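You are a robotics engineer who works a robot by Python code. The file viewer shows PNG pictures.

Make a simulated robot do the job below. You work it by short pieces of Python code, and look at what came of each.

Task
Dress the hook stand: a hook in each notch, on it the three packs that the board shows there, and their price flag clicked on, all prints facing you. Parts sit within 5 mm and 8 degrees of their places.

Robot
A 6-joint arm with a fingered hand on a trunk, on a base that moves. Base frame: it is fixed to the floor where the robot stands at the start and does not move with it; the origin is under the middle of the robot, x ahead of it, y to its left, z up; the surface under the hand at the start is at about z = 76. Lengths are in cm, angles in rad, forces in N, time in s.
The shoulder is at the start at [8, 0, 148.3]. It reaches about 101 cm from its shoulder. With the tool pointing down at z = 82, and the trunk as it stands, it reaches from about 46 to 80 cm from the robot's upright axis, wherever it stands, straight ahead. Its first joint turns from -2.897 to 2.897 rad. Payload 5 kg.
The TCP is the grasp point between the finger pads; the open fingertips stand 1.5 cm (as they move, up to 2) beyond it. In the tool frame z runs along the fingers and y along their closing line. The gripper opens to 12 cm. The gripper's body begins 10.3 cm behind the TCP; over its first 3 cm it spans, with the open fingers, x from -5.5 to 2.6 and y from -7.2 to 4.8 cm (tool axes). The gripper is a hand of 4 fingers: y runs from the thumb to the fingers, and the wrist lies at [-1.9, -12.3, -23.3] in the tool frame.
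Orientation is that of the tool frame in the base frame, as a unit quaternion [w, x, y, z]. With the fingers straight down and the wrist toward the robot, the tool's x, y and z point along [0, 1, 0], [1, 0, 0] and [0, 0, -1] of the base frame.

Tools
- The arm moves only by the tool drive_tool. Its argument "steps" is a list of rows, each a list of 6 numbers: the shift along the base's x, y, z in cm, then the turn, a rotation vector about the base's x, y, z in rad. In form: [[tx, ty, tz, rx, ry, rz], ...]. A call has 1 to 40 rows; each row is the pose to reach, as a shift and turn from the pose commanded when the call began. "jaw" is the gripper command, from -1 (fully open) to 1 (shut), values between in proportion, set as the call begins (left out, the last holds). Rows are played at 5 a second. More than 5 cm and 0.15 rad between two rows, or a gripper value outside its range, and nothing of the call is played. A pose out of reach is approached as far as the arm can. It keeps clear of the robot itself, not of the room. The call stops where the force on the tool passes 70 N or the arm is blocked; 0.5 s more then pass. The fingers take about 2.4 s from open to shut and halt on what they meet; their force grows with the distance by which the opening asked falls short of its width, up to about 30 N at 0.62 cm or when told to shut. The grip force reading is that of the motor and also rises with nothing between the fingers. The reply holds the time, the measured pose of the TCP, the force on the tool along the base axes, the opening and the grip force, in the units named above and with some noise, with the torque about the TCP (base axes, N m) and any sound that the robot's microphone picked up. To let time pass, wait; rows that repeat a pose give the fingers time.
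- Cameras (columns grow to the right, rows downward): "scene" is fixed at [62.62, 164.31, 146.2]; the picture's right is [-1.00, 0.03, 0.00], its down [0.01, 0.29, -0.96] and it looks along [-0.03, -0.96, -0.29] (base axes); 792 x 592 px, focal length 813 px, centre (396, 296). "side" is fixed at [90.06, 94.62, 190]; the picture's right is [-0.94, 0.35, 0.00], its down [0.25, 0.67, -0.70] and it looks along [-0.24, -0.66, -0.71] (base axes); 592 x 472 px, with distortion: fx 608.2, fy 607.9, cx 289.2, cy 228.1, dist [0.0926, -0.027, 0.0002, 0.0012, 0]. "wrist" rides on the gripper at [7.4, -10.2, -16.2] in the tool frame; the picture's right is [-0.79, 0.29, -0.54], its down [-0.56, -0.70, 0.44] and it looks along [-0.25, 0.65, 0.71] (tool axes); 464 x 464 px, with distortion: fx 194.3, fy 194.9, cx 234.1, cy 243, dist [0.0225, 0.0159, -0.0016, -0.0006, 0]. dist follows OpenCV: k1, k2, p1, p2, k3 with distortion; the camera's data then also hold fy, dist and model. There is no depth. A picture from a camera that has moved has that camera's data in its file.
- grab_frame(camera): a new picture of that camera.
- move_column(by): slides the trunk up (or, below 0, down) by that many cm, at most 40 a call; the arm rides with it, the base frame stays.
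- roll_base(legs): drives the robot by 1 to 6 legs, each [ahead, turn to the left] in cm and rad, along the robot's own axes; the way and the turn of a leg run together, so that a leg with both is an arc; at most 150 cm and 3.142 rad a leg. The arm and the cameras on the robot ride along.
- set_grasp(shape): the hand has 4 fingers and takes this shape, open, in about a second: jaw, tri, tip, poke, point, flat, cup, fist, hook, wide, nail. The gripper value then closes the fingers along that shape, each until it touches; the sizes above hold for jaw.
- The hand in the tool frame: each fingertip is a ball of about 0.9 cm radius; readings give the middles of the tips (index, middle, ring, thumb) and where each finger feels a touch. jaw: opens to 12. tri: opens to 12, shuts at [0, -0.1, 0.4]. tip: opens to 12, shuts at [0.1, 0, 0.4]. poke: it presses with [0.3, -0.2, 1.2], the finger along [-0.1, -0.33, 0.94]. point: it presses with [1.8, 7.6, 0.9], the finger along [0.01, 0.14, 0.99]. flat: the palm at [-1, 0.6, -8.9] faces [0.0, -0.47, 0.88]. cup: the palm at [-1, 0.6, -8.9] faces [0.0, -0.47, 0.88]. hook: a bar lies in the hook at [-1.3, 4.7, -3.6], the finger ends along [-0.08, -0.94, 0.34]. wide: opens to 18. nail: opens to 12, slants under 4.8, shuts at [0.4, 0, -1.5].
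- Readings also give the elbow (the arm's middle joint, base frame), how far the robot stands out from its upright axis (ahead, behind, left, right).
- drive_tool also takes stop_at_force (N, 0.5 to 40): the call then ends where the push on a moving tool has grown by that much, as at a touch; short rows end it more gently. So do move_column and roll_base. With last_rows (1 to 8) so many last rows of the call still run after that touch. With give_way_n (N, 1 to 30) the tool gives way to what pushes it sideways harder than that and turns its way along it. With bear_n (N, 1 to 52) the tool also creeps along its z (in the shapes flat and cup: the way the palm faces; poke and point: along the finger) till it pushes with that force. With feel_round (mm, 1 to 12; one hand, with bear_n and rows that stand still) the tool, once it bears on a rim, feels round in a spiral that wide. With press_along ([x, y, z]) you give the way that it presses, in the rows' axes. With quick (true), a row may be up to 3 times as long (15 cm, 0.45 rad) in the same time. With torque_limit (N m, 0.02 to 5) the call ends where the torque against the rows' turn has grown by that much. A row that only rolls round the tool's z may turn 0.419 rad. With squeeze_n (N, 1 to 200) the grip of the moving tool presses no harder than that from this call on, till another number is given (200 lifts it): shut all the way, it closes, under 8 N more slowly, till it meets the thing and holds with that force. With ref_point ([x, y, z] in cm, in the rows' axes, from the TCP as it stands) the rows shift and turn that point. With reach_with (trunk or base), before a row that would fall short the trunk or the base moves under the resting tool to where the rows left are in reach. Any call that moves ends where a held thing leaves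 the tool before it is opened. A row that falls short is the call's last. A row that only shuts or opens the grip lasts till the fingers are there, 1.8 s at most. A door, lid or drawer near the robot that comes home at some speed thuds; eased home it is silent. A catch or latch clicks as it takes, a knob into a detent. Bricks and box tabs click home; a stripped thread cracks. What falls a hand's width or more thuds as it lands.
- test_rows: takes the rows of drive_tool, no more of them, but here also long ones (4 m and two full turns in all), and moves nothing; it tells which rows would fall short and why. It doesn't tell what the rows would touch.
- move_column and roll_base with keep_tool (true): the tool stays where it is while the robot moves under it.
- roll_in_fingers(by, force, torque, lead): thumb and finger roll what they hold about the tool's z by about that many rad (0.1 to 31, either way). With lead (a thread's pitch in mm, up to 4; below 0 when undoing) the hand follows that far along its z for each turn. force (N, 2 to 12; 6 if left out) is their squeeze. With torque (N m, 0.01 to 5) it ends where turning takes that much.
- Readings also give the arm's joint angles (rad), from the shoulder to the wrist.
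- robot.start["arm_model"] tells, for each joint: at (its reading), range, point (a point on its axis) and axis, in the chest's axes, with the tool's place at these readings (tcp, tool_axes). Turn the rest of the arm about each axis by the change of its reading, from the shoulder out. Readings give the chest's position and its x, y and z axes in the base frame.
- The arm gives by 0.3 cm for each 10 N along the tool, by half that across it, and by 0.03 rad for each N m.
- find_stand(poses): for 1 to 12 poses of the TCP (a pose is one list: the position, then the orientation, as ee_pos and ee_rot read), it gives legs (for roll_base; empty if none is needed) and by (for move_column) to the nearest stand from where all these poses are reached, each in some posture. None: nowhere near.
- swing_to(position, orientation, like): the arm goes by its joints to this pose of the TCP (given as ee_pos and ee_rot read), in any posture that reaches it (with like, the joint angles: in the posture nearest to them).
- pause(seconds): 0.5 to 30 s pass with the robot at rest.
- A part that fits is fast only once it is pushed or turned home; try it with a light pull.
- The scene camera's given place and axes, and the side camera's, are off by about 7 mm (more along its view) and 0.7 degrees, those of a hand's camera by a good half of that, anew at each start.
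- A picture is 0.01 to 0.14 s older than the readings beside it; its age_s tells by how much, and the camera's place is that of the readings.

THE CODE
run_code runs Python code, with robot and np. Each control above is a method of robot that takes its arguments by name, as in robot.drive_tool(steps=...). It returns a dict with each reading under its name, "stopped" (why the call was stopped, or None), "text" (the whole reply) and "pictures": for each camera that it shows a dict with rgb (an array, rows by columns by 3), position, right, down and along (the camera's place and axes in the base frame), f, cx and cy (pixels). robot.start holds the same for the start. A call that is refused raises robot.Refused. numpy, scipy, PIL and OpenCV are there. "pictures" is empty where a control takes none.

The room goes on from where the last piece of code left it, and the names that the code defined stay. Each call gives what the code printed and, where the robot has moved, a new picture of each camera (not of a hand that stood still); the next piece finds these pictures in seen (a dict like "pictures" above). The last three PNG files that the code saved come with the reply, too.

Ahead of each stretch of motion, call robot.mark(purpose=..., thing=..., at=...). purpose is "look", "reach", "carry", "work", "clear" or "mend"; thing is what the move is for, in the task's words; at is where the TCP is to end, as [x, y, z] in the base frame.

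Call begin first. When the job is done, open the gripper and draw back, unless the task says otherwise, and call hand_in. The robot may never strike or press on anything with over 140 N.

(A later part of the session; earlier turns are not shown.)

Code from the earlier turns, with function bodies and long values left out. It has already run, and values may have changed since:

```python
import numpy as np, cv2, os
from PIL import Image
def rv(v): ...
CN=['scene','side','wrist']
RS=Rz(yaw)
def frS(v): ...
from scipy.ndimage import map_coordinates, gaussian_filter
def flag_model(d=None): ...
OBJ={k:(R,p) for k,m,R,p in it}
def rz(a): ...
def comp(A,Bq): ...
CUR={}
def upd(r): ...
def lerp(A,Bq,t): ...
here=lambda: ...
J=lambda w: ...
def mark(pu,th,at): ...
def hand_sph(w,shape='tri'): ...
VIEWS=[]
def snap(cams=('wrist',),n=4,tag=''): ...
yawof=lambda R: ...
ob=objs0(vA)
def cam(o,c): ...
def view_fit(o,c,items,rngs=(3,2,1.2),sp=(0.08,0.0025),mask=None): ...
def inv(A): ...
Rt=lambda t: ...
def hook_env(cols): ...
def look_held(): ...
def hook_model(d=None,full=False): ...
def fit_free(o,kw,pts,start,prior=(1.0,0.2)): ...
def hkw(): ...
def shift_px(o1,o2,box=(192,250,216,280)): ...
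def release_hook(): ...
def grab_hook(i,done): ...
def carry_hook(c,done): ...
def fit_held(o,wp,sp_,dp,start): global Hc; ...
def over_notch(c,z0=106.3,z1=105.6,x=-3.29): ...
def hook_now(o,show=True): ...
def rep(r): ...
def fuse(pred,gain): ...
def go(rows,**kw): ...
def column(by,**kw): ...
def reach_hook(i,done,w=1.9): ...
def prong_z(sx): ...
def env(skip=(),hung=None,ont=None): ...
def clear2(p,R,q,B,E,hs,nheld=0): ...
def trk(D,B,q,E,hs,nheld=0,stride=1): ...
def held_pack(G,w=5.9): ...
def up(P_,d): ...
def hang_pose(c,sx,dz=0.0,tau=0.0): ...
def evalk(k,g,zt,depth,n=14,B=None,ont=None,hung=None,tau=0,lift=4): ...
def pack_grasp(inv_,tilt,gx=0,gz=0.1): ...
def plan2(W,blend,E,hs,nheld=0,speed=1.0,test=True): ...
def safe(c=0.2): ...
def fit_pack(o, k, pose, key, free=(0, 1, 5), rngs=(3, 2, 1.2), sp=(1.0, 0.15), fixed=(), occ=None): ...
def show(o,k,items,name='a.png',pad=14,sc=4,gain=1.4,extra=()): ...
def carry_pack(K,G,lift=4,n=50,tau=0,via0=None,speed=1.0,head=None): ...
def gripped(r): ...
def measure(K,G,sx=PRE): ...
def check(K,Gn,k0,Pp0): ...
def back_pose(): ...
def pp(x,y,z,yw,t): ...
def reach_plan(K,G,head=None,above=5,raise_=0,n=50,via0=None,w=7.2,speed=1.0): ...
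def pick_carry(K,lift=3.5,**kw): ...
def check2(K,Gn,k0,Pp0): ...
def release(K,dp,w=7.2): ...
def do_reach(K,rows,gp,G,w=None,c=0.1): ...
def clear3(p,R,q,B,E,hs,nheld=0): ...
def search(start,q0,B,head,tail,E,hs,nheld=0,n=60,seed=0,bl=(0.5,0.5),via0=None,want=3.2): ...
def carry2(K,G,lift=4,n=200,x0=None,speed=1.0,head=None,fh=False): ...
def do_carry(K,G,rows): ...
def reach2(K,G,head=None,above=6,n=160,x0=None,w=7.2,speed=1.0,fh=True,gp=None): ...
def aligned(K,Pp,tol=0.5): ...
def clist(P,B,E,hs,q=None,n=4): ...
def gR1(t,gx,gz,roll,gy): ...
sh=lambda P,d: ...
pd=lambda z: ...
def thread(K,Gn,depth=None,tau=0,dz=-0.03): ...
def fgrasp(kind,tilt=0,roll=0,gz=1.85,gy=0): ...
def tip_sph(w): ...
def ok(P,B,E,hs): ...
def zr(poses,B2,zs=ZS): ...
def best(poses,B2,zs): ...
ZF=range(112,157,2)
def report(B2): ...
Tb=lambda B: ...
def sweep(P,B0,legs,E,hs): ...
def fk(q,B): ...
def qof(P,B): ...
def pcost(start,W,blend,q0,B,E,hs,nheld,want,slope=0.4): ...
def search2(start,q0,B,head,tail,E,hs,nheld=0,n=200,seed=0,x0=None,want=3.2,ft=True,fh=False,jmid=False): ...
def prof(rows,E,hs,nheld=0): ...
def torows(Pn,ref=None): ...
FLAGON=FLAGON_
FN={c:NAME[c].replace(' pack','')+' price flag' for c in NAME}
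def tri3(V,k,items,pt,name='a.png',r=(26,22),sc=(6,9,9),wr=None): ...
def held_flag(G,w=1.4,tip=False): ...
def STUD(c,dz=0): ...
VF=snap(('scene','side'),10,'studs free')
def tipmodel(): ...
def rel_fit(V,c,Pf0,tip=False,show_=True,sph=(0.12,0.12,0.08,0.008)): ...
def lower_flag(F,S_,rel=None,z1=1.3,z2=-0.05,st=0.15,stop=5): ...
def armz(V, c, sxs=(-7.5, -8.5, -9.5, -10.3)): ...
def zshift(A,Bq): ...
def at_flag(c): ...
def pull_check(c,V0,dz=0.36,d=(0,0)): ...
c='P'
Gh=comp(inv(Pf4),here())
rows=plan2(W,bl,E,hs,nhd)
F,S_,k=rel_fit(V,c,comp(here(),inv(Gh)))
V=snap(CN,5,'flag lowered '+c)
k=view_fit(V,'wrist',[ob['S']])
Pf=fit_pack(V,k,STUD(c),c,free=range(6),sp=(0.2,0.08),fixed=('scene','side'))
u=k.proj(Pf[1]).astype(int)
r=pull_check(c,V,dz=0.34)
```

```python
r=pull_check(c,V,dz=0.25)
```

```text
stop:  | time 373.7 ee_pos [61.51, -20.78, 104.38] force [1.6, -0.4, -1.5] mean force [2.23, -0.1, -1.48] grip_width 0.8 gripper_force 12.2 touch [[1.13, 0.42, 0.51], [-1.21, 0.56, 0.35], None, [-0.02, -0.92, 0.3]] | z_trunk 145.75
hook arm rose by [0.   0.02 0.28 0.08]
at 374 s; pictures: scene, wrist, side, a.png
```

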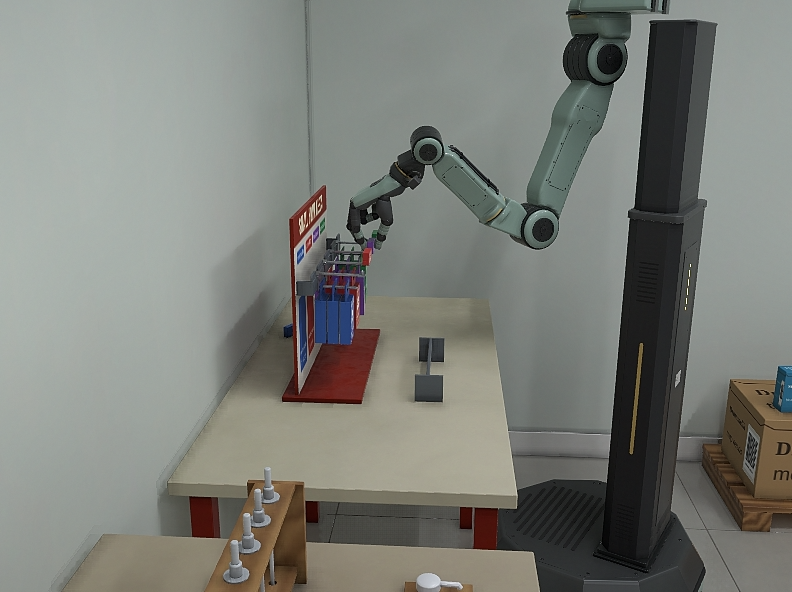

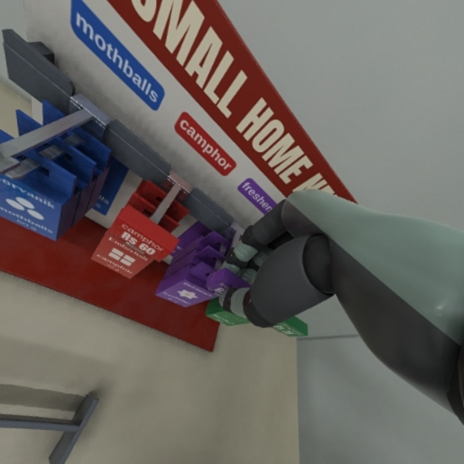

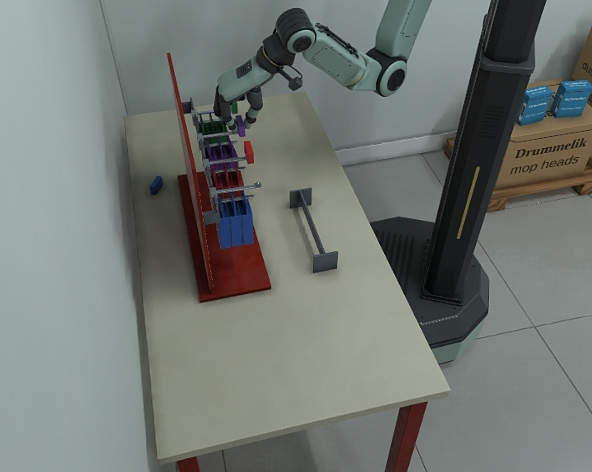

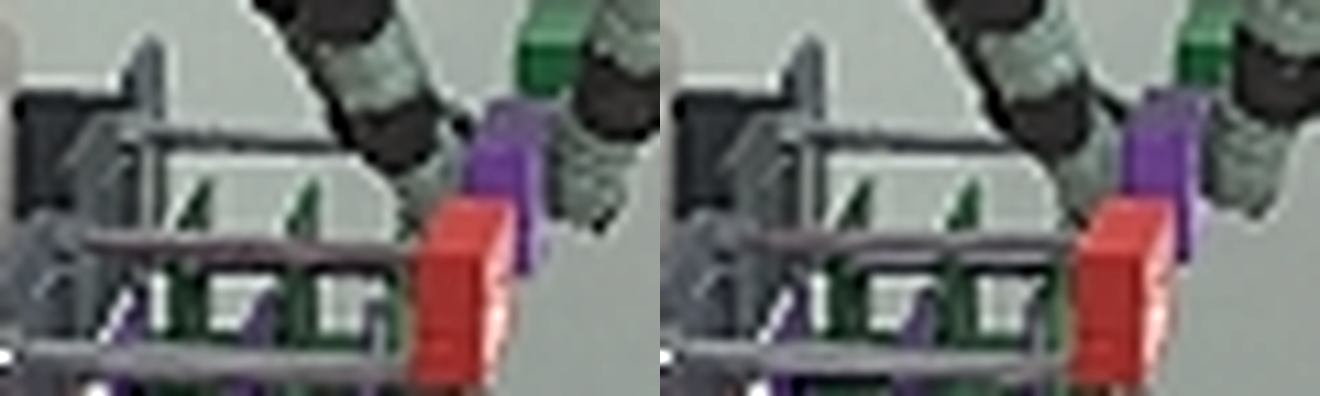

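```python
mark('clear',FN[c],CUR['p']+[0,0,4]); r=go([[0]*6],jaw=J(3.2)); FLAGON.add(c)
V=snap(CN,5,'flag on '+c); k=view_fit(V,'wrist',[ob['S']])
for cc in 'PRG': fit_pack(V,k,STUD(cc),cc,free=range(6),sp=(0.2,0.08),fixed=('scene','side'))
c='B'; E=env(ont=set(),skip=('table',)); Bn=CUR['B'][:3]
for zt in (124,129.7):
  for tl,ro in ((0,0),(-0.06,0),(-0.1,0),(-0.15,0),(-0.1,-0.05),(-0.15,-0.05),(-0.2,-0.05)):
    g=fgrasp('wr',tl,ro,1.8); gp=comp(OBJ[c],g); q=qof(gp,(*Bn,zt))
    if q is None: print(zt,tl,ro,'no'); continue
    cs=[clear3(gp[1]+[0,0,d],gp[0],q,(*Bn,zt+d),E,tip_sph(6))[0] for d in range(0,31,2)]; Ts=up(comp(STUD(c),g),3.6); qs=qof(Ts,(*Bn,155.5))
    print(zt,tl,ro,clist(gp,(*Bn,zt),E,tip_sph(6),n=3),'lift min %.2f at +%d'%(min(cs),2*np.argmin(cs)),'| set self %.1f'%clear3(Ts[1],Ts[0],qs,(*Bn,155.5),E,tip_sph(6))[1])
```

```text
stop:  | time 375.3 ee_pos [61.45, -20.67, 104.58] force [0.8, 0.5, 0.4] mean force [0.72, 0.1, -0.43] grip_width 3.3 gripper_force 0.1 | z_trunk 145.77
view [-0.071  0.035  0.023  0.     0.003  0.001] med 0.13 129
fit P [-0.028  0.173  0.15   0.002  0.013 -0.   ] sd [0.056 0.048 0.06  0.023 0.021 0.022] n [36, 11, 19] med 0.12
fit R [ 0.081 -0.019  0.225 -0.01  -0.063 -0.03 ] sd [0.023 0.027 0.037 0.013 0.008 0.009] n [115, 23, 25] med 0.12
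fit G [ 0.009  0.045  0.034  0.009 -0.025  0.017] sd [0.06  0.144 0.091 0.038 0.024 0.024] n [24, 6, 9] med 0.16
124 0 0 board/30 1.68 wall/14 2.03 plate/15 3.23 q [-0.32  0.97  0.64  0.61 -1.38 -1.25] lift min 1.68 at +0 | set self 0.7
124 -0.06 0 board/31 1.81 wall/14 2.56 plate/15 3.23 q [-0.33  0.9   0.78  0.58 -1.39 -1.24] lift min 1.34 at +6 | set self 0.8
124 -0.1 0 board/31 1.46 wall/14 2.91 bar/37 3.18 q [-0.33  0.86  0.86  0.57 -1.39 -1.23] lift min 1.00 at +6 | set self 1.0
124 -0.15 0 board/31 1.13 bar/38 2.89 plate/15 3.22 q [-0.34  0.82  0.94  0.55 -1.38 -1.24] lift min 0.72 at +6 | set self 1.2
124 -0.1 -0.05 board/31 2.24 wall/12 3.13 plate/15 3.21 q [-0.31  0.85  0.87  0.62 -1.38 -1.26] lift min 1.80 at +6 | set self 1.1
124 -0.15 -0.05 board/31 1.99 plate/15 3.21 wall/12 3.37 q [-0.32  0.8   0.95  0.6  -1.37 -1.26] lift min 1.57 at +6 | set self 1.3
124 -0.2 -0.05 board/25 1.40 plate/15 3.22 bar/38 3.33 q [-0.33  0.77  1.02  0.59 -1.36 -1.27] lift min 1.40 at +0 | set self 1.5
129.7 0 0 no
129.7 -0.06 0 board/31 1.81 wall/14 2.56 plate/15 3.23 q [-0.33  0.93  0.54  0.61 -1.23 -1.36] lift min 1.34 at +6 | set self 0.8
129.7 -0.1 0 board/31 1.46 wall/14 2.91 bar/37 3.20 q [-0.33  0.88  0.66  0.59 -1.24 -1.34] lift min 1.00 at +6 | set self 1.0
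129.7 -0.15 0 board/31 1.13 bar/38 2.88 plate/15 3.22 q [-0.34  0.82  0.76  0.57 -1.24 -1.33] lift min 0.72 at +6 | set self 1.2
129.7 -0.1 -0.05 board/31 2.24 wall/12 3.13 plate/15 3.21 q [-0.31  0.86  0.67  0.65 -1.23 -1.37] lift min 1.80 at +6 | set self 1.1
129.7 -0.15 -0.05 board/31 1.99 plate/15 3.21 wall/12 3.37 q [-0.32  0.81  0.77  0.63 -1.23 -1.36] lift min 1.57 at +6 | set self 1.3
129.7 -0.2 -0.05 board/25 1.40 plate/15 3.22 bar/38 3.32 q [-0.33  0.76  0.86  0.61 -1.22 -1.36] lift min 1.40 at +0 | set self 1.5
at 375 s; pictures: scene, wrist, side
```

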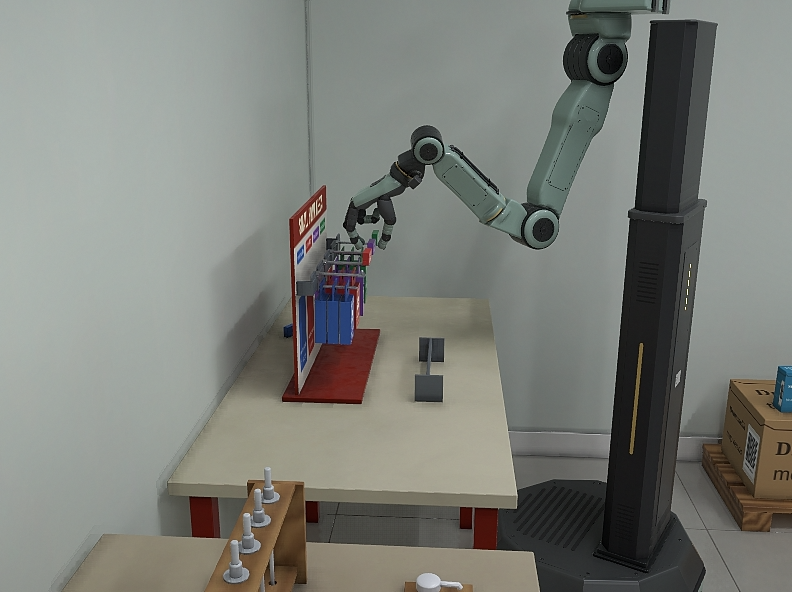

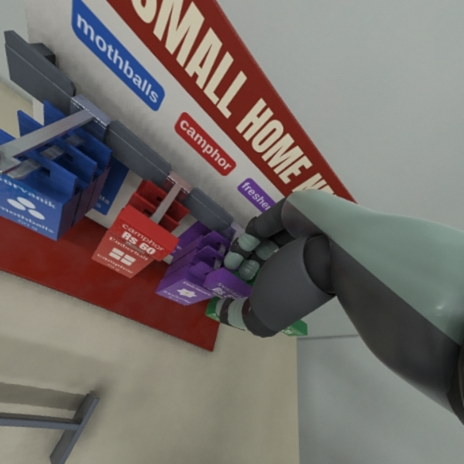

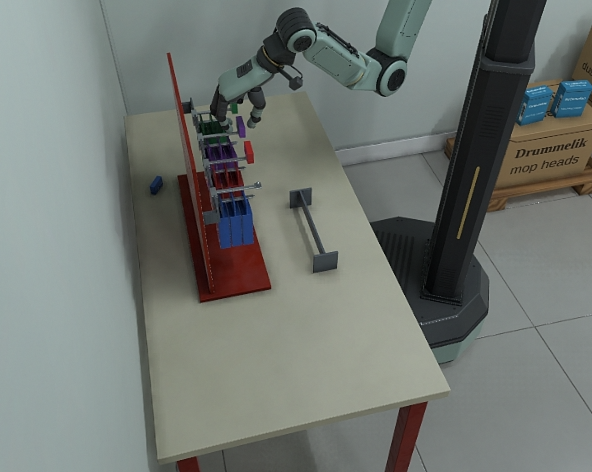

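```python
Gf=fgrasp('wr',-0.14,-0.04,1.8); gp=comp(OBJ[c],Gf); dz=16.5; E=env(); pre=sh(gp,[-2,-4.5,4.5]); T=up(pre,dz); B4=(*Bn,CUR['B'][3]-dz)
q=qof(pre,B4); print(clist(pre,B4,E,tip_sph(12),n=4),[round(clear3(pre[1]+[0,0,d],pre[0],q,(*Bn,B4[3]+d),E,tip_sph(12))[0],1) for d in range(0,18,2)])
hs=hand_sph(3.2)
W,bl=search2(here(),CUR['q'],CUR['B'],[up(here(),6)],[sh(T,[-7,-8,3]),T],E,hs,n=300,ft=True,fh=True,x0=[-7,-8,3,0,0,0],jmid=True); rows=plan2(W,bl,E,hs); prof(rows,E,hs)
```

```text
board/22 2.36 fB/0 2.88 bar/25 4.52 table/15 5.19 q [-0.25  0.78  0.98  0.62 -1.43 -1.31] [2.4, 2.4, 2.4, 2.4, 2.4, 2.4, 2.4, 2.4, 2.4]
cost 0.04 rows 12 [-6.6  -7.68  3.33  0.08 -0.34 -0.    1.76 -1.25 -0.12  0.22 -0.03 -0.32 -1.9  -0.1  -1.88  0.04 -0.13 -0.04]
16 rows {'joint': (0.256, 2, 0.27), 'clear': (0.6, 'flagP/15', 0.0), 'mid': 1.7, 'sing': 1.43, 'q': array([-0.25,  0.78,  0.98,  0.62, -1.43, -1.31]), 'score': 0.6796477795529061}
[-13  -5 105] flagP/5 0.69 s5.5 | [-14  -5 107] flagP/0 1.47 s5.6 | [-14  -8 108] flagP/0 2.68 s5.4 | [-14 -12 109] flagG/15 3.55 s5.0 | [-14 -16 109] flagG/0 3.49 s4.5 | [-13 -20 109] flagG/0 3.63 s4.0 | [-11 -24 109] flagG/0 5.47 s3.0 | [ -9 -27 108] board/7 4.18 s2.2 | [ -6 -29 106] board/7 4.19 s1.9 | [ -3 -31 104] board/2 4.78 s1.8 | [  1 -31 103] board/2 5.50 s1.7 | [  4 -30 101] board/4 4.83 s1.7 | [  6 -28 100] board/19 3.49 s1.7 | [  7 -26 100] board/19 2.90 s1.8 | [  7 -25  99] board/22 2.47 s1.9 | [  8 -24  99] board/22 2.36 s1.9
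at 375 s; pictures: scene, wrist, side
```

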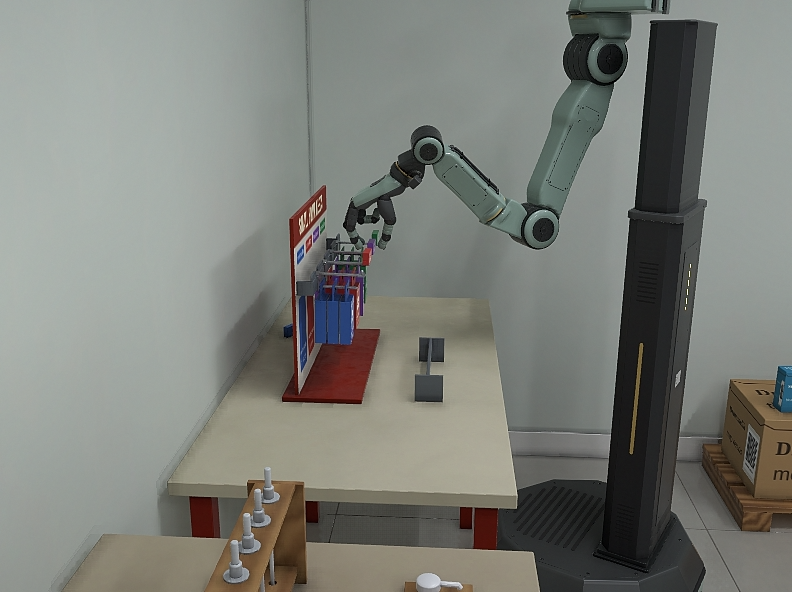

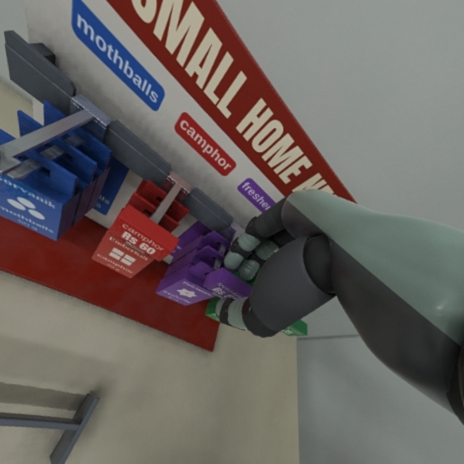

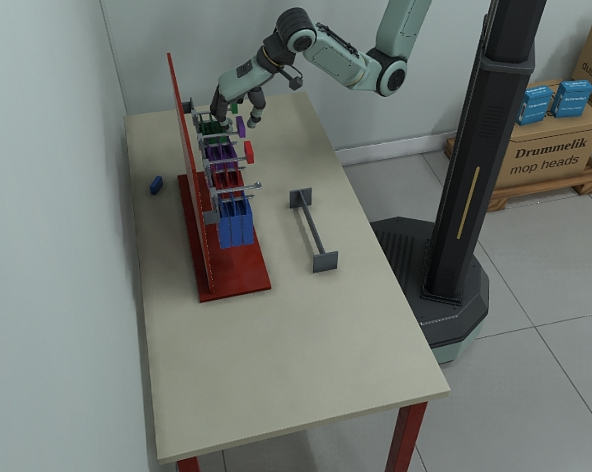

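```python
pre=sh(gp,[-1.2,-5,4.5]); T=up(pre,dz); q=qof(pre,B4); print(clist(pre,B4,E,tip_sph(12),n=4))
x0=CUR['via'].copy(); x0[12:]=0
W,bl=search2(here(),CUR['q'],CUR['B'],[up(here(),5.5)],[sh(T,[-7,-8,3]),T],E,hs,n=160,ft=True,fh=False,x0=x0,jmid=True); rows=plan2(W,bl,E,hs); prof(rows,E,hs)
safe(0.4); assert CUR['cost']<0.25
mark('reach',FN[c],gp[1]); r=go(rows); assert not r['stopped']
P_=here(); r=upd(robot.set_grasp(shape='tip')); rep(r); fuse(P_,0.4); print(r['fingertips'])
```

```text
fB/0 2.95 board/22 3.30 wall/12 4.49 table/15 5.19 q [-0.25  0.81  0.92  0.62 -1.41 -1.33]
cost 0.03 rows 11 [-5.66 -9.01  2.23  0.13 -0.22 -0.08  1.14 -0.26  0.02  0.16  0.03 -0.27  0.    0.    0.    0.    0.    0.  ]
15 rows {'joint': (0.185, 4, 0.13), 'clear': (0.6, 'flagP/15', 0.0), 'mid': 1.3, 'sing': 1.41, 'q': array([-0.25,  0.81,  0.92,  0.62, -1.41, -1.33]), 'score': 0.510628620743287}
[-13  -5 106] flagP/15 0.65 s5.4 | [-13  -5 108] flagP/15 2.09 s5.2 | [-13  -8 109] flagP/15 3.42 s4.8 | [-12 -12 109] flagG/15 3.53 s4.4 | [-12 -17 109] flagG/15 3.24 s4.1 | [-11 -21 109] flagG/0 3.93 s3.7 | [-10 -25 108] board/7 3.77 s2.9 | [ -8 -28 107] board/7 3.81 s2.0 | [ -4 -30 105] board/2 4.46 s1.5 | [ -1 -31 103] board/2 5.01 s1.3 | [  3 -31 102] board/4 5.22 s1.3 | [  6 -29 100] board/19 4.41 s1.6 | [  7 -27 100] board/19 3.71 s1.8 | [  8 -25  99] board/22 3.39 s2.0 | [  8 -25  99] board/22 3.30 s2.1
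stop:  | time 378.9 ee_pos [80.4, -42.74, 98.99] force [0.2, -0.2, -0.5] grip_width 3.35 gripper_force 0.2 | z_trunk 145.77
stop:  | time 379.8 ee_pos [80.41, -42.73, 99.0] force [-0.2, -0.2, 1.5] grip_width 11.23 gripper_force 0.1 | z_trunk 145.77
[[0.08, 6.71, 0.41], [-1.24, -0.4, -5.44], [-3.32, -0.86, -6.55], [0.01, -7.02, 0.36]]
at 380 s; pictures: scene, wrist, side
```

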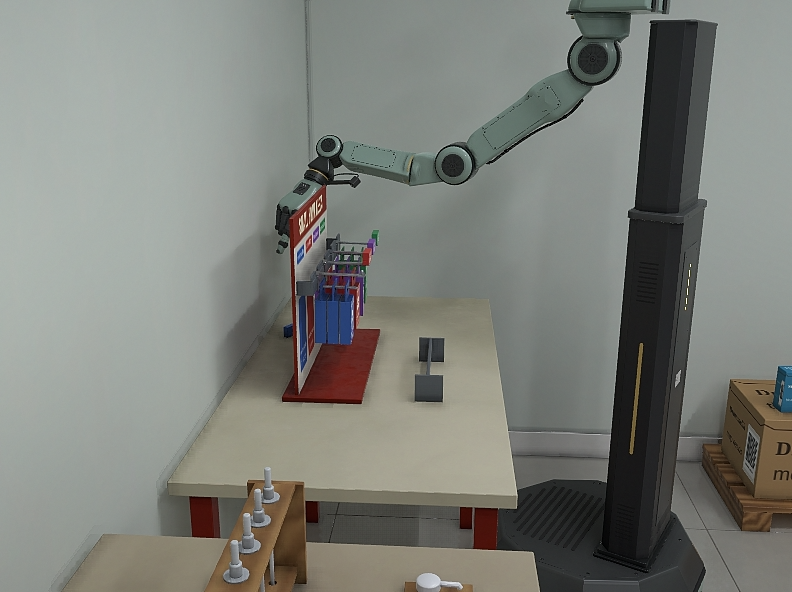

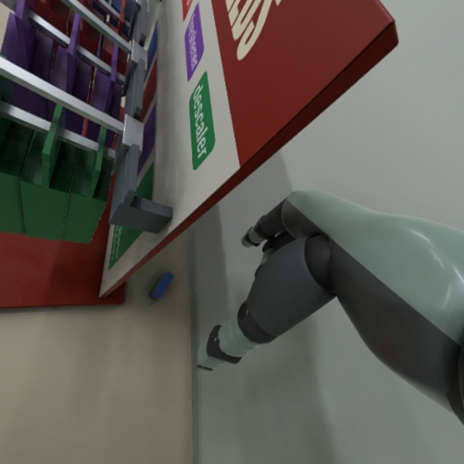

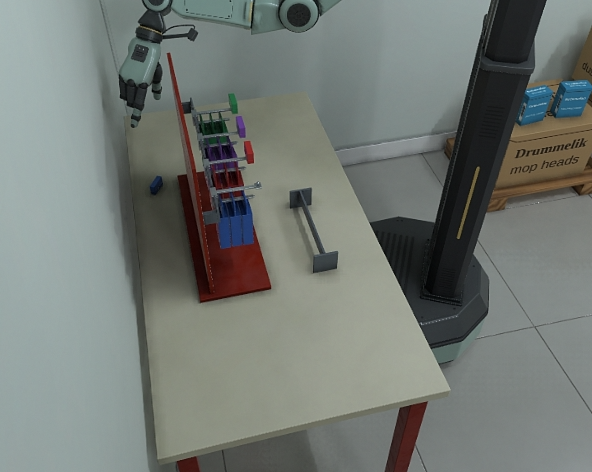

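```python
_hand_sph=hand_sph
r=column(-dz); assert not r['stopped']
V=snap(CN,5,'before flag B'); k=view_fit(V,'wrist',[ob['S']]); k0=cam(V,'wrist'); Pf=fit_pack(V,k0,OBJ[c],c); Pf2=fit_pack(V,k,OBJ[c],c,fixed=('side',))
tri3(V,k0,[(flag_model(),*Pf)],Pf[1]+[0,0,1.4])
gp=comp(lerp(Pf,Pf2,0.4),Gf); E=env(); hs=tip_sph(6.3)
rows=plan2([up(gp,3.4),gp],[0.5],E,hs,speed=0.25); prof(rows,E,hs)
```

```text
stop:  | time 382.7 ee_pos [80.43, -42.87, 82.61] force [-0.1, -0.5, 0.5] grip_width 11.89 gripper_force 0.0 | z_trunk 129.37
view [-0.064  0.037  0.03   0.002  0.     0.001] med 0.2 111
fit B [ 0.05  -0.076  0.     0.     0.    -0.002] sd [0.025 0.045 0.015] n [53] med 0.1
fit B [-0.054 -0.007  0.     0.     0.    -0.   ] sd [0.023 0.042 0.014] n [52, 32] med 0.08
8 rows {'joint': (0.461, 2, 0.92), 'clear': (0.72, 'fB/15', 0.92), 'mid': 0.7, 'sing': 1.24, 'q': array([-0.32,  0.82,  0.76,  0.62, -1.24, -1.35]), 'score': 0.28786779188633455}
[  9 -24  82] fB/0 2.58 s2.3 | [  9 -23  82] fB/0 2.33 s2.4 | [  9 -22  82] fB/0 2.09 s2.5 | [  9 -21  82] fB/0 1.78 s2.7 | [  9 -20  81] fB/0 1.46 s2.9 | [  9 -20  80] fB/15 0.88 s3.1 | [  9 -20  79] fB/15 0.72 s3.3 | [  9 -20  78] fB/15 0.72 s3.4
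at 383 s; pictures: scene, wrist, side, a.png
```

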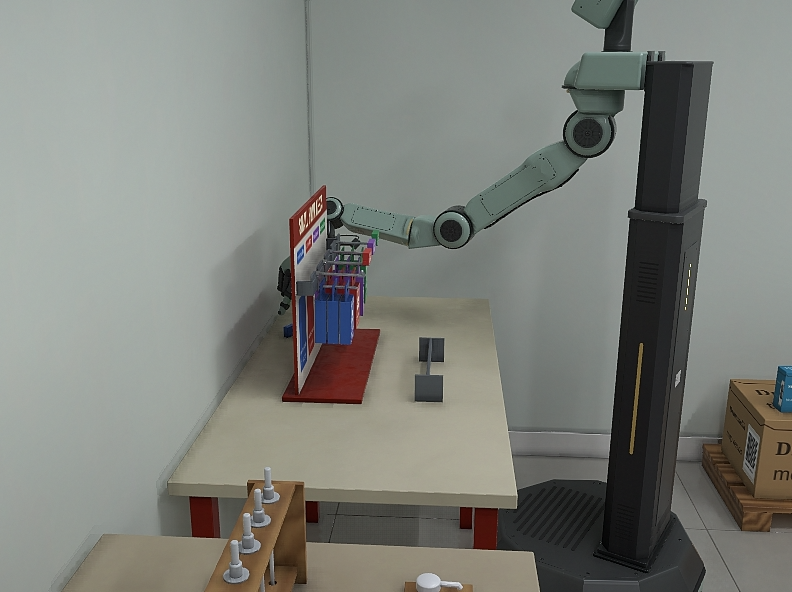

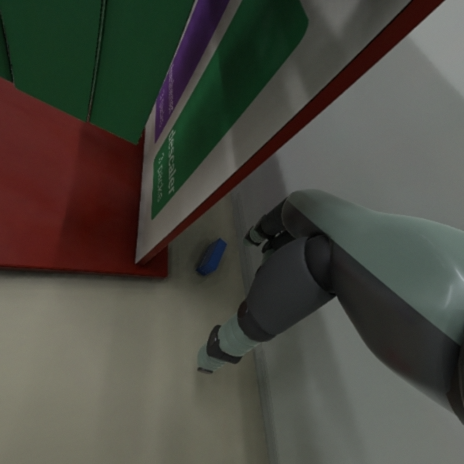

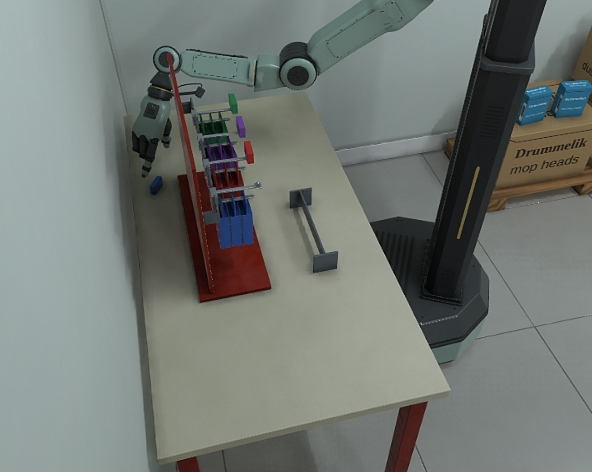

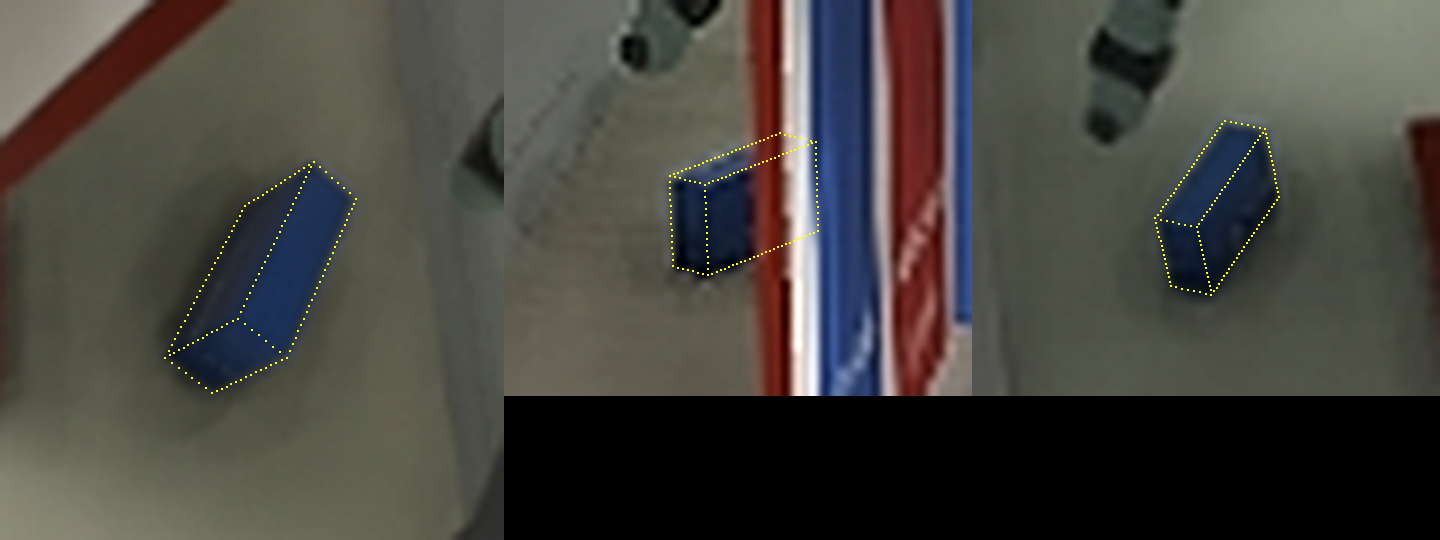

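```python
def face(V,cn,k,P,side,sc=70):
    ys=np.arange(2.6,-2.6,-1/sc)*(1 if side<0 else -1); zs=np.arange(2.95,-0.2,-1/sc); Y,Z=np.meshgrid(ys,zs); Q=np.stack([np.full_like(Y,side*0.684),Y,Z],-1).reshape(-1,3)@P[0].T+P[1]; u=k.proj(Q)
    im=np.stack([map_coordinates(V[cn]['rgb'][...,i].astype(float),[u[:,1],u[:,0]],order=3) for i in range(3)],-1).reshape(*Y.shape,3); lo,hi=np.percentile(im[20:-20,20:-20],[1,99.5]); return np.clip((im-lo)/(hi-lo)*255,0,255).astype(np.uint8)
V8=snap(CN,12,'flag B face'); oR=[o for o in VIEWS if o.get('tag')=='at R3'][0]; oS=[o for o in VIEWS if o.get('tag')=='stand2'][0]
Image.fromarray(np.hstack([face(V8,'wrist',cam(V8,'wrist'),Pf,-1),face(V8,'side',cam(V8,'side'),Pf2,-1),face(oR,'wrist',cam(oR,'wrist'),Pf,-1),face(VF,'side',cam(VF,'side'),Pf2,-1)])).save('a.png')
```

```text
at 383 s; pictures: a.png
```

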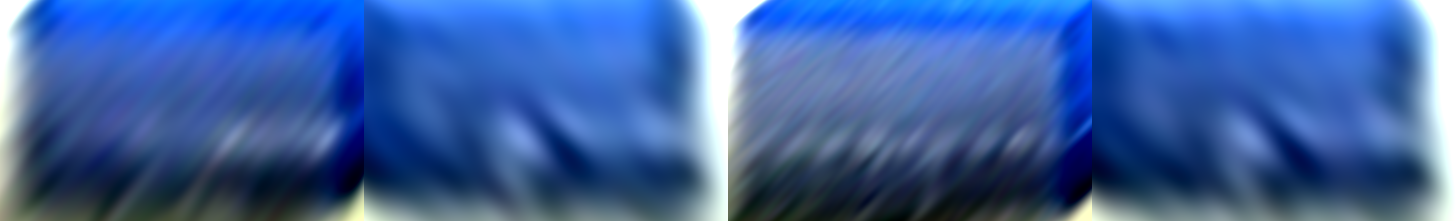

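```python
out=[]
for o_,cn,P_ in ((oR,'wrist',Pf),(V8,'wrist',Pf)):
    k_=cam(o_,cn); u=k_.proj(P_[1]+[0,0,1.4]).astype(int); im=o_[cn]['rgb'][u[1]-38:u[1]+38,u[0]-38:u[0]+38].astype(float); im=np.clip(im/110,0,1)**0.8*255; out.append(np.array(Image.fromarray(im.astype(np.uint8)).resize((608,608),Image.LANCZOS)))
Image.fromarray(np.hstack(out)).save('a.png')
Es=env(ont=set(),skip=('studB','armB','table'))
for tl,ro in ((-0.14,-0.04),(0,0),(0,0.06),(0.1,0),(0.1,0.08),(0.2,0.08)):
    g=fgrasp('wr',tl,ro,1.8); g2=(rz(np.pi)@g[0],rz(np.pi)@g[1]); Ts=up(comp(STUD('B'),g2),3)
    print(tl,ro,'pick',best([(comp(OBJ['B'],g),env(ont=set()),tip_sph(6.3))],Bn,ZF))
    for B_ in (Bn,(*Bn[:2],0.9),(3,0,-0.3)):
        q=qof(Ts,(*B_,155.5)); print('    set',np.round(B_,1),clist(Ts,(*B_,155.5),Es,tip_sph(6),n=2), '' if q is None else round(clear3(Ts[1],Ts[0],q,(*B_,155.5),Es,tip_sph(6))[1],1))
```

```text
-0.14 -0.04 pick (114, 134)
    set [  2.6 -25.3  -0.6] flagR/0 3.33 studR/0 5.58 q [-1.24  1.03  0.43 -0.46 -1.98  2.2 ] 6.6
    set [  2.6 -25.3   0.9] flagR/0 3.33 studR/0 5.58 q [ 0.41  0.79  0.91 -0.59 -2.12  1.92] 6.3
    set [ 3.   0.  -0.3] flagR/0 3.33 studR/0 5.58 q [-0.56  0.52  1.41 -0.74 -2.16  1.55] 6.1
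0 0 pick (116, 126)
    set [  2.6 -25.3  -0.6] flagR/0 3.25 studR/0 5.49 q [-1.26  0.84  0.82 -0.53 -2.06  2.19] 6.3
    set [  2.6 -25.3   0.9] flagR/0 3.25 studR/0 5.49 q [ 0.39  0.68  1.13 -0.62 -2.1   1.95] 6.3
    set [ 3.   0.  -0.3] flagR/0 3.25 studR/0 5.49 q [-0.56  0.43  1.55 -0.72 -2.1   1.61] 6.4
0 0.06 pick X(0.8 board/30 @114)
    set [  2.6 -25.3  -0.6] flagR/0 3.15 studR/0 5.35 q [-1.24  0.8   0.91 -0.5  -2.07  2.17] 6.3
    set [  2.6 -25.3   0.9] flagR/0 3.15 studR/0 5.35 q [ 0.41  0.66  1.19 -0.58 -2.1   1.94] 6.4
    set [ 3.   0.  -0.3] flagR/0 3.15 studR/0 5.35 q [-0.54  0.43  1.58 -0.66 -2.1   1.6 ] 6.4
0.1 0 pick (114, 120)
    set [  2.6 -25.3  -0.6] flagR/0 3.26 studR/0 5.49 q [-1.28  0.78  0.93 -0.59 -2.05  2.22] 6.3
    set [  2.6 -25.3   0.9] flagR/0 3.26 studR/0 5.49 q [ 0.37  0.62  1.22 -0.67 -2.07  1.99] 6.4
    set [ 3.   0.  -0.3] flagR/0 3.26 studR/0 5.49 q [-0.58  0.38  1.63 -0.73 -2.04  1.66] 6.6
0.1 0.08 pick X(0.9 wall/21 @114)
    set [  2.6 -25.3  -0.6] flagR/0 3.13 studR/0 5.32 q [-1.26  0.73  1.05 -0.54 -2.05  2.19] 6.4
    set [  2.6 -25.3   0.9] flagR/0 3.13 studR/0 5.32 q [ 0.39  0.59  1.3  -0.6  -2.06  1.97] 6.5
    set [ 3.   0.  -0.3] flagR/0 3.13 studR/0 5.32 q [-0.54  0.37  1.67 -0.65 -2.04  1.65] 6.6
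0.2 0.08 pick X(-9.0 reach @112)
    set [  2.6 -25.3  -0.6] flagR/0 3.13 studR/0 5.33 q [-1.29  0.67  1.14 -0.6  -2.02  2.23] 6.4
    set [  2.6 -25.3   0.9] flagR/0 3.13 studR/0 5.33 q [ 0.37  0.54  1.38 -0.65 -2.02  2.02] 6.6
    set [ 3.   0.  -0.3] flagR/0 3.13 studR/0 5.33 q [-0.56  0.31  1.74 -0.67 -1.98  1.71] 6.8
at 383 s; pictures: a.png
```

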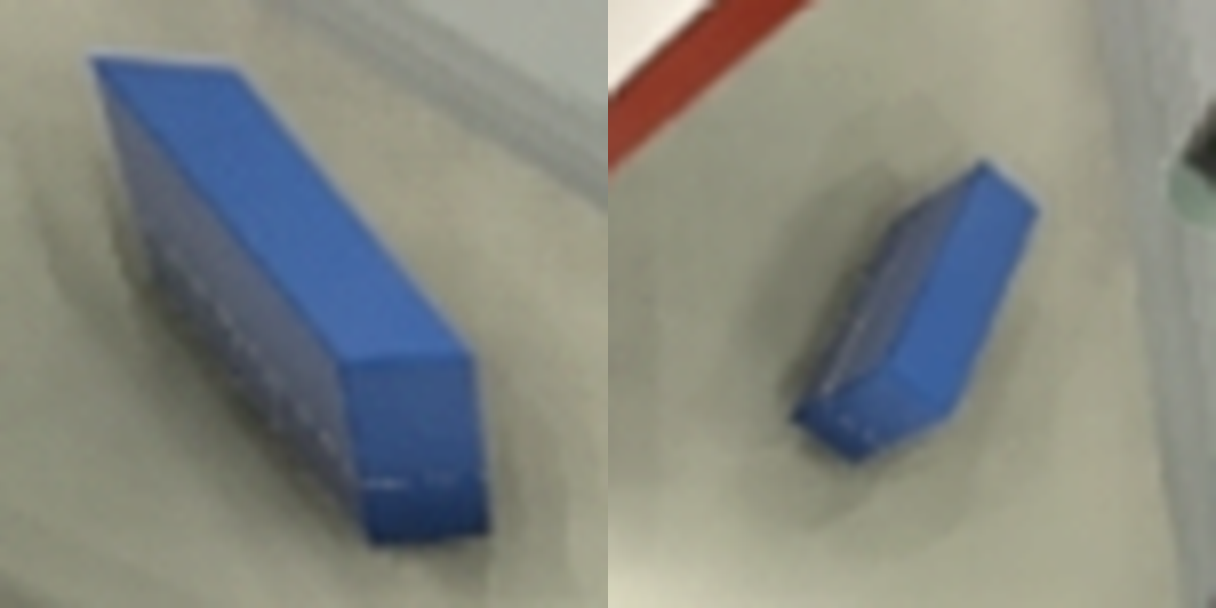

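```python
Ptrue=(Pf[0]@rz(np.pi),Pf[1]); Gw=(rz(np.pi)@Gf[0],rz(np.pi)@Gf[1]); Gt=fgrasp('t',0.1,0,1.85); zf=OBJ['B'][1][2]; E0=env(ont=set(),skip=('table',)); Bc=CUR['B']
print('true yaw',yawof(RS.T@Ptrue[0]))
print('set:',best([(up(comp(STUD('B'),Gt),d),Es,hand_sph(3.2)) for d in (0,3.6)],Bn,ZF))
for sx_,sy_ in ((-8,-34),(-12,-34),(-16,-34),(-20,-30)):
    for yw in (1.1,0.8,0.5):
        Pt=(RS@rz(yw),frS([sx_,sy_,zf])); o_=[]
        for g,h_ in ((Gw,tip_sph(6.3)),(Gt,hand_sph(3.2))):
            P_=comp(Pt,g); q=qof(P_,Bc); o_.append('no' if q is None else '%s s%.1f'%(clist(P_,Bc,E0,h_,n=1),clear3(P_[1],P_[0],q,Bc,E0,h_)[1]))
        print(sx_,sy_,yw,o_)
```

```text
true yaw 2.600460785144203
set: (138, 156)
-8 -34 1.1 ['hungG/30 1.28 q [-0.32  0.22  1.77 -0.3  -1.36  0.22] s6.4', 'plate/1 7.10 q [-0.02  0.62  1.15  0.67 -1.8  -1.39] s-1.7']
-8 -34 0.8 ['hungG/30 -0.87 q [-0.4   0.28  1.7  -0.5  -1.48  0.54] s6.8', 'plate/1 7.51 q [-0.01  0.51  1.34  0.65 -1.69 -1.12] s-0.2']
-8 -34 0.5 ['flagG/32 -0.97 q [-0.44  0.35  1.58 -0.64 -1.62  0.83] s7.0', 'plate/0 8.14 q [-0.02  0.41  1.5   0.57 -1.58 -0.84] s2.1']
-12 -34 1.1 ['hungG/30 4.76 q [-0.31  0.13  1.89 -0.29 -1.39  0.2 ] s6.2', 'plate/1 7.10 q [ 0.01  0.52  1.32  0.68 -1.88 -1.37] s-2.5']
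-12 -34 0.8 ['hungG/30 0.40 q [-0.39  0.18  1.83 -0.5  -1.51  0.52] s6.7', 'plate/1 7.51 q [ 0.03  0.42  1.48  0.66 -1.76 -1.11] s-0.8']
-12 -34 0.5 ['hungG/30 -0.59 q [-0.44  0.26  1.72 -0.64 -1.65  0.8 ] s6.8', 'plate/0 8.14 q [ 0.02  0.32  1.63  0.59 -1.64 -0.84] s1.6']
-16 -34 1.1 ['hungG/30 8.60 q [-0.29  0.04  2.   -0.28 -1.4   0.17] s6.1', 'plate/1 7.25 q [ 0.05  0.43  1.47  0.69 -1.95 -1.35] s-3.3']
-16 -34 0.8 ['hungG/30 4.17 q [-0.38  0.09  1.95 -0.49 -1.52  0.5 ] s6.6', 'plate/1 7.52 q [ 0.07  0.33  1.62  0.67 -1.82 -1.11] s-1.3']
-16 -34 0.5 ['hungG/30 0.23 q [-0.43  0.16  1.85 -0.64 -1.68  0.78] s6.7', 'plate/0 8.17 q [ 0.06  0.24  1.75  0.6  -1.69 -0.85] s1.2']
-20 -30 1.1 ['plate/1 8.33 q [-0.38 -0.07  2.12 -0.34 -1.44  0.25] s6.2', 'plate/6 4.73 q [ 0.02  0.29  1.68  0.71 -1.99 -1.28] s-3.7']
-20 -30 0.8 ['hungG/30 8.03 q [-0.48 -0.01  2.06 -0.54 -1.58  0.57] s6.6', 'plate/6 5.12 q [ 0.04  0.21  1.8   0.68 -1.85 -1.05] s-1.3']
-20 -30 0.5 ['hungG/30 3.61 q [-0.53  0.07  1.97 -0.68 -1.75  0.83] s6.6', 'plate/1 5.67 q [ 0.03  0.12  1.92  0.59 -1.71 -0.81] s1.4']
at 383 s; pictures: none, as the robot has not moved
```

```python
Pt=(RS@rz(0.35),frS([-21,-31,zf]))
for g,h_ in ((Gw,tip_sph(6.3)),(Gt,hand_sph(3.2))):
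    P_=comp(Pt,g); q=qof(P_,Bc); print(clist(P_,Bc,E0,h_,n=2),clear3(P_[1],P_[0],q,Bc,E0,h_)[1])
E=env(); hs=tip_sph(6.3); rows=plan2([up(gp,3.4),gp],[0.5],E,hs,speed=0.25); safe(0.3)
r=go(rows,jaw=J(6.2),stop_at_force=5)
V=snap(CN,4,'at flag B'); k=cam(V,'wrist'); Pf=fit_pack(V,k,Pf,c); t=((CUR['p']+CUR['tips']@CUR['R'].T-Pf[1])@Pf[0]).round(2); print(t.tolist())
tri3(V,k,[(flag_model(),*Pf)],Pf[1]+[0,0,1.4])
```

```text
hungG/30 2.48 tabsG/30 4.42 q [-0.52  0.09  1.95 -0.72 -1.83  0.93] 6.563662570314517
plate/1 7.08 hungG/4 11.85 q [ 0.05  0.06  1.98  0.55 -1.66 -0.7 ] 2.32200259124167
8 rows {'joint': (0.461, 2, 0.92), 'clear': (0.72, 'fB/15', 0.92), 'mid': 0.7, 'sing': 1.24, 'q': array([-0.32,  0.82,  0.76,  0.62, -1.24, -1.35]), 'score': 0.28786779188633455}
stop:  | time 386.4 ee_pos [82.02, -37.95, 78.2] force [0.0, -0.5, -0.1] grip_width 6.11 gripper_force 0.0 | z_trunk 129.37
fit B [0.1   0.219 0.    0.    0.    0.004] sd [0.03  0.132 0.029] n [28] med 0.08
[[-0.19, 3.8, 1.93], [0.25, -0.81, 7.91], [2.13, -1.18, 9.15], [-0.2, -4.26, 1.68]]
at 386 s; pictures: scene, wrist, side, a.png
```

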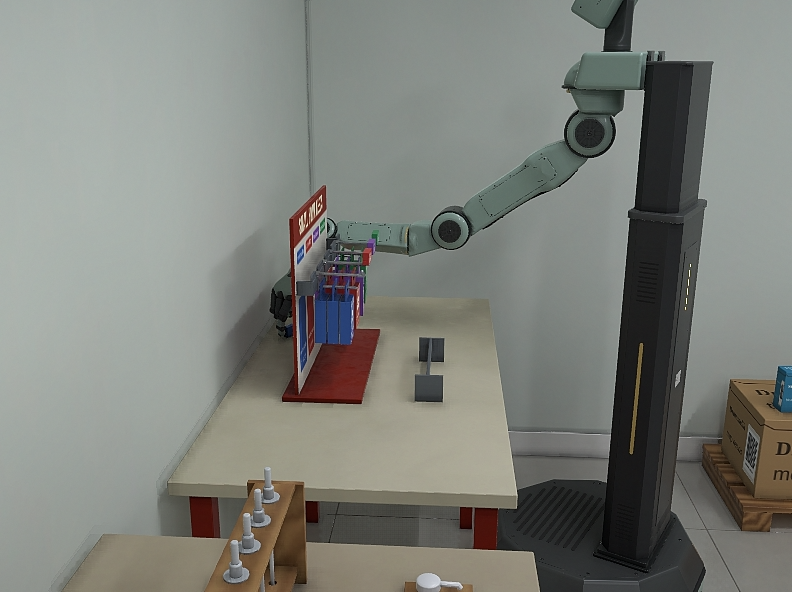

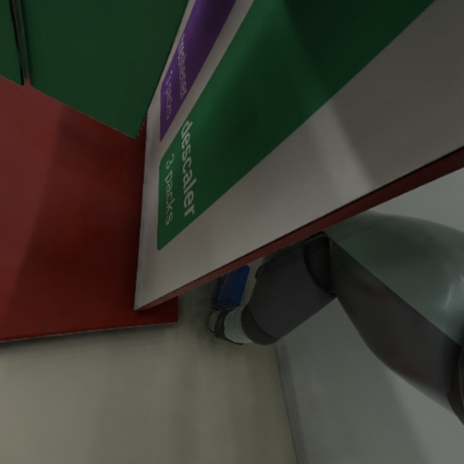

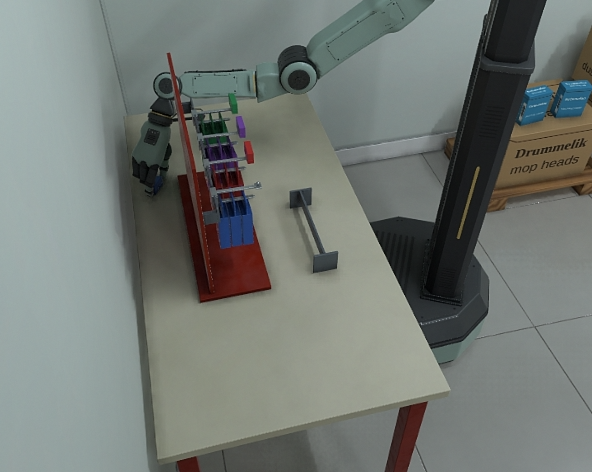

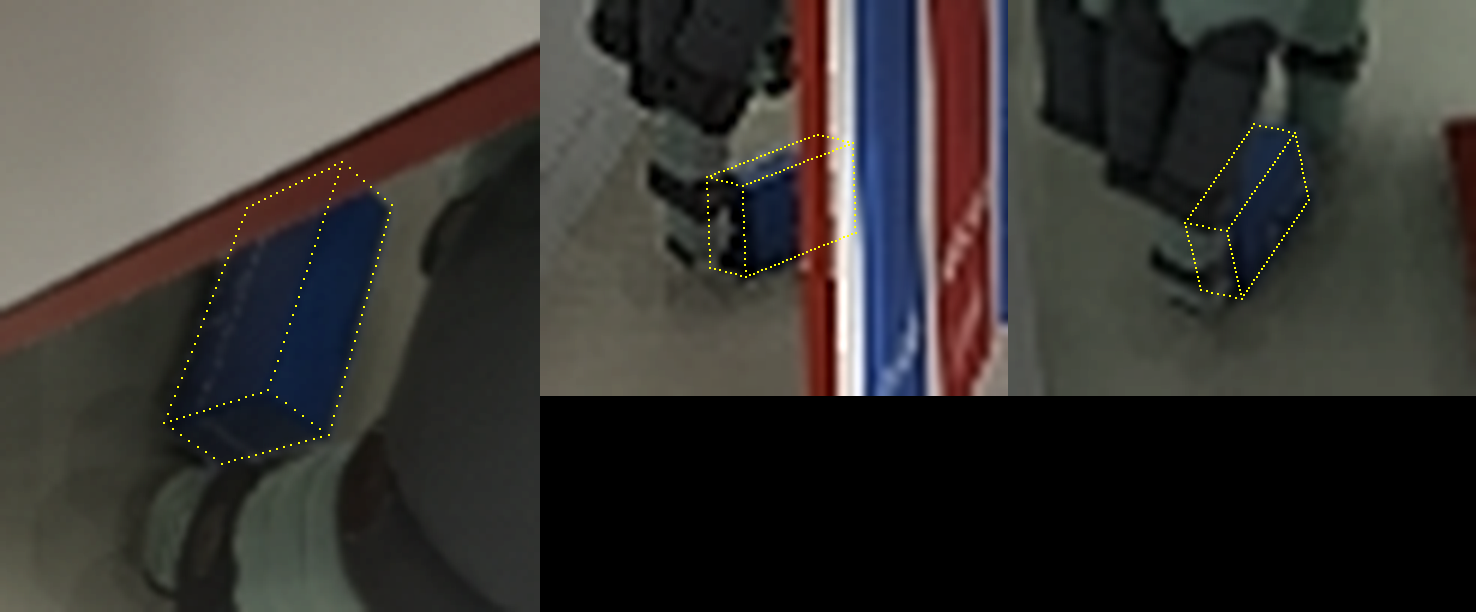

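```python
Pprev=(Ptrue[0]@rz(np.pi),Ptrue[1]); Pm=lerp(Pprev,Pf,0.3)
r=go([[0]*6],jaw=1,squeeze_n=8); print(r['fingertips']); assert r['touch'][0] is not None and r['touch'][3] is not None and 4.1<r['grip_width']<5
V=snap(CN,4,'pinched flag B'); k=cam(V,'wrist'); Pf3=fit_pack(V,k,Pm,c,free=range(6),sp=(0.15,0.05))
tri3(V,k,[(flag_model(),*Pf3)],Pf[1]+[0,0,1.4])
Ptrue=(Pm[0]@rz(np.pi),Pm[1]); Gh=comp(inv(Ptrue),here()); hs,nhd=held_flag(Gh,4.8,True); E=env(ont=set()); T=up(comp(Pt,Gh),0.08)
W,bl=search2(here(),CUR['q'],CUR['B'],[sh(here(),[-0.7,-3,3])],[up(T,4),T],E,hs,nhd,n=260,ft=False,fh=True,x0=[-2,-12,1,0,0,0.5],jmid=True,want=2.8); rows=plan2(W,bl,E,hs,nhd); prof(rows,E,hs,nhd)
```

```text
stop:  | time 387.7 ee_pos [82.01, -37.97, 78.19] force [0.0, 0.3, 0.8] mean force [-0.03, 0.19, 0.15] grip_width 4.5 gripper_force 7.8 touch [[0.1, 2.29, 0.35], None, None, [-0.02, -2.53, 0.39]] | z_trunk 129.37
[[0.11, 3.05, 0.49], [-1.15, -0.55, -5.73], [-3.31, -0.75, -6.7], [-0.02, -3.36, 0.31]]
fit B [ 0.068  0.001  0.051 -0.002 -0.005  0.007] sd [0.093 0.15  0.128 0.046 0.035 0.037] n [18] med 0.11
cost 0.19 rows 17 [ 4.77 -9.    0.01  0.13 -0.58  0.15  0.    0.    0.    0.    0.    0.    0.34  0.21 -0.33 -0.05  0.05 -0.1 ]
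22 rows {'joint': (0.127, 4, 0.95), 'clear': (1.44, 'table/32', 0.0), 'mid': 2.8, 'sing': 1.25, 'q': array([-0.52,  0.09,  1.95, -0.72, -1.83,  0.93]), 'score': 0.8466666666666667}
[  9 -20  79] table/32 0.51 s3.3 | [  9 -22  80] table/32 1.67 s3.0 | [  8 -24  81] board/25 2.10 s2.9 | [  6 -26  81] board/22 2.62 s3.1 | [  4 -29  81] table/36 2.93 s3.4 | [  2 -31  81] table/36 3.01 s3.8 | [  1 -32  82] table/36 3.10 s4.3 | [ -1 -33  82] table/36 3.19 s4.8 | [ -3 -34  82] table/36 3.27 s5.2 | [ -5 -34  82] table/36 3.36 s5.5 | [ -7 -34  82] table/36 3.44 s5.7 | [ -8 -34  82] table/36 3.52 s6.0 | [-10 -34  82] table/36 3.60 s6.2 | [-12 -33  82] table/36 3.67 s6.3 | [-13 -33  82] table/36 3.71 s6.4 | [-15 -32  82] flagG/30 3.35 s6.4 | [-17 -32  82] studG/30 3.10 s6.4 | [-19 -32  82] prongG/30 2.72 s6.4 | [-20 -31  81] prongG/30 2.60 s6.3 | [-21 -31  80] table/36 2.16 s6.3 | [-21 -31  79] table/32 0.65 s6.5 | [-21 -31  78] table/32 0.02 s6.6
at 388 s; pictures: scene, wrist, side, a.png
```

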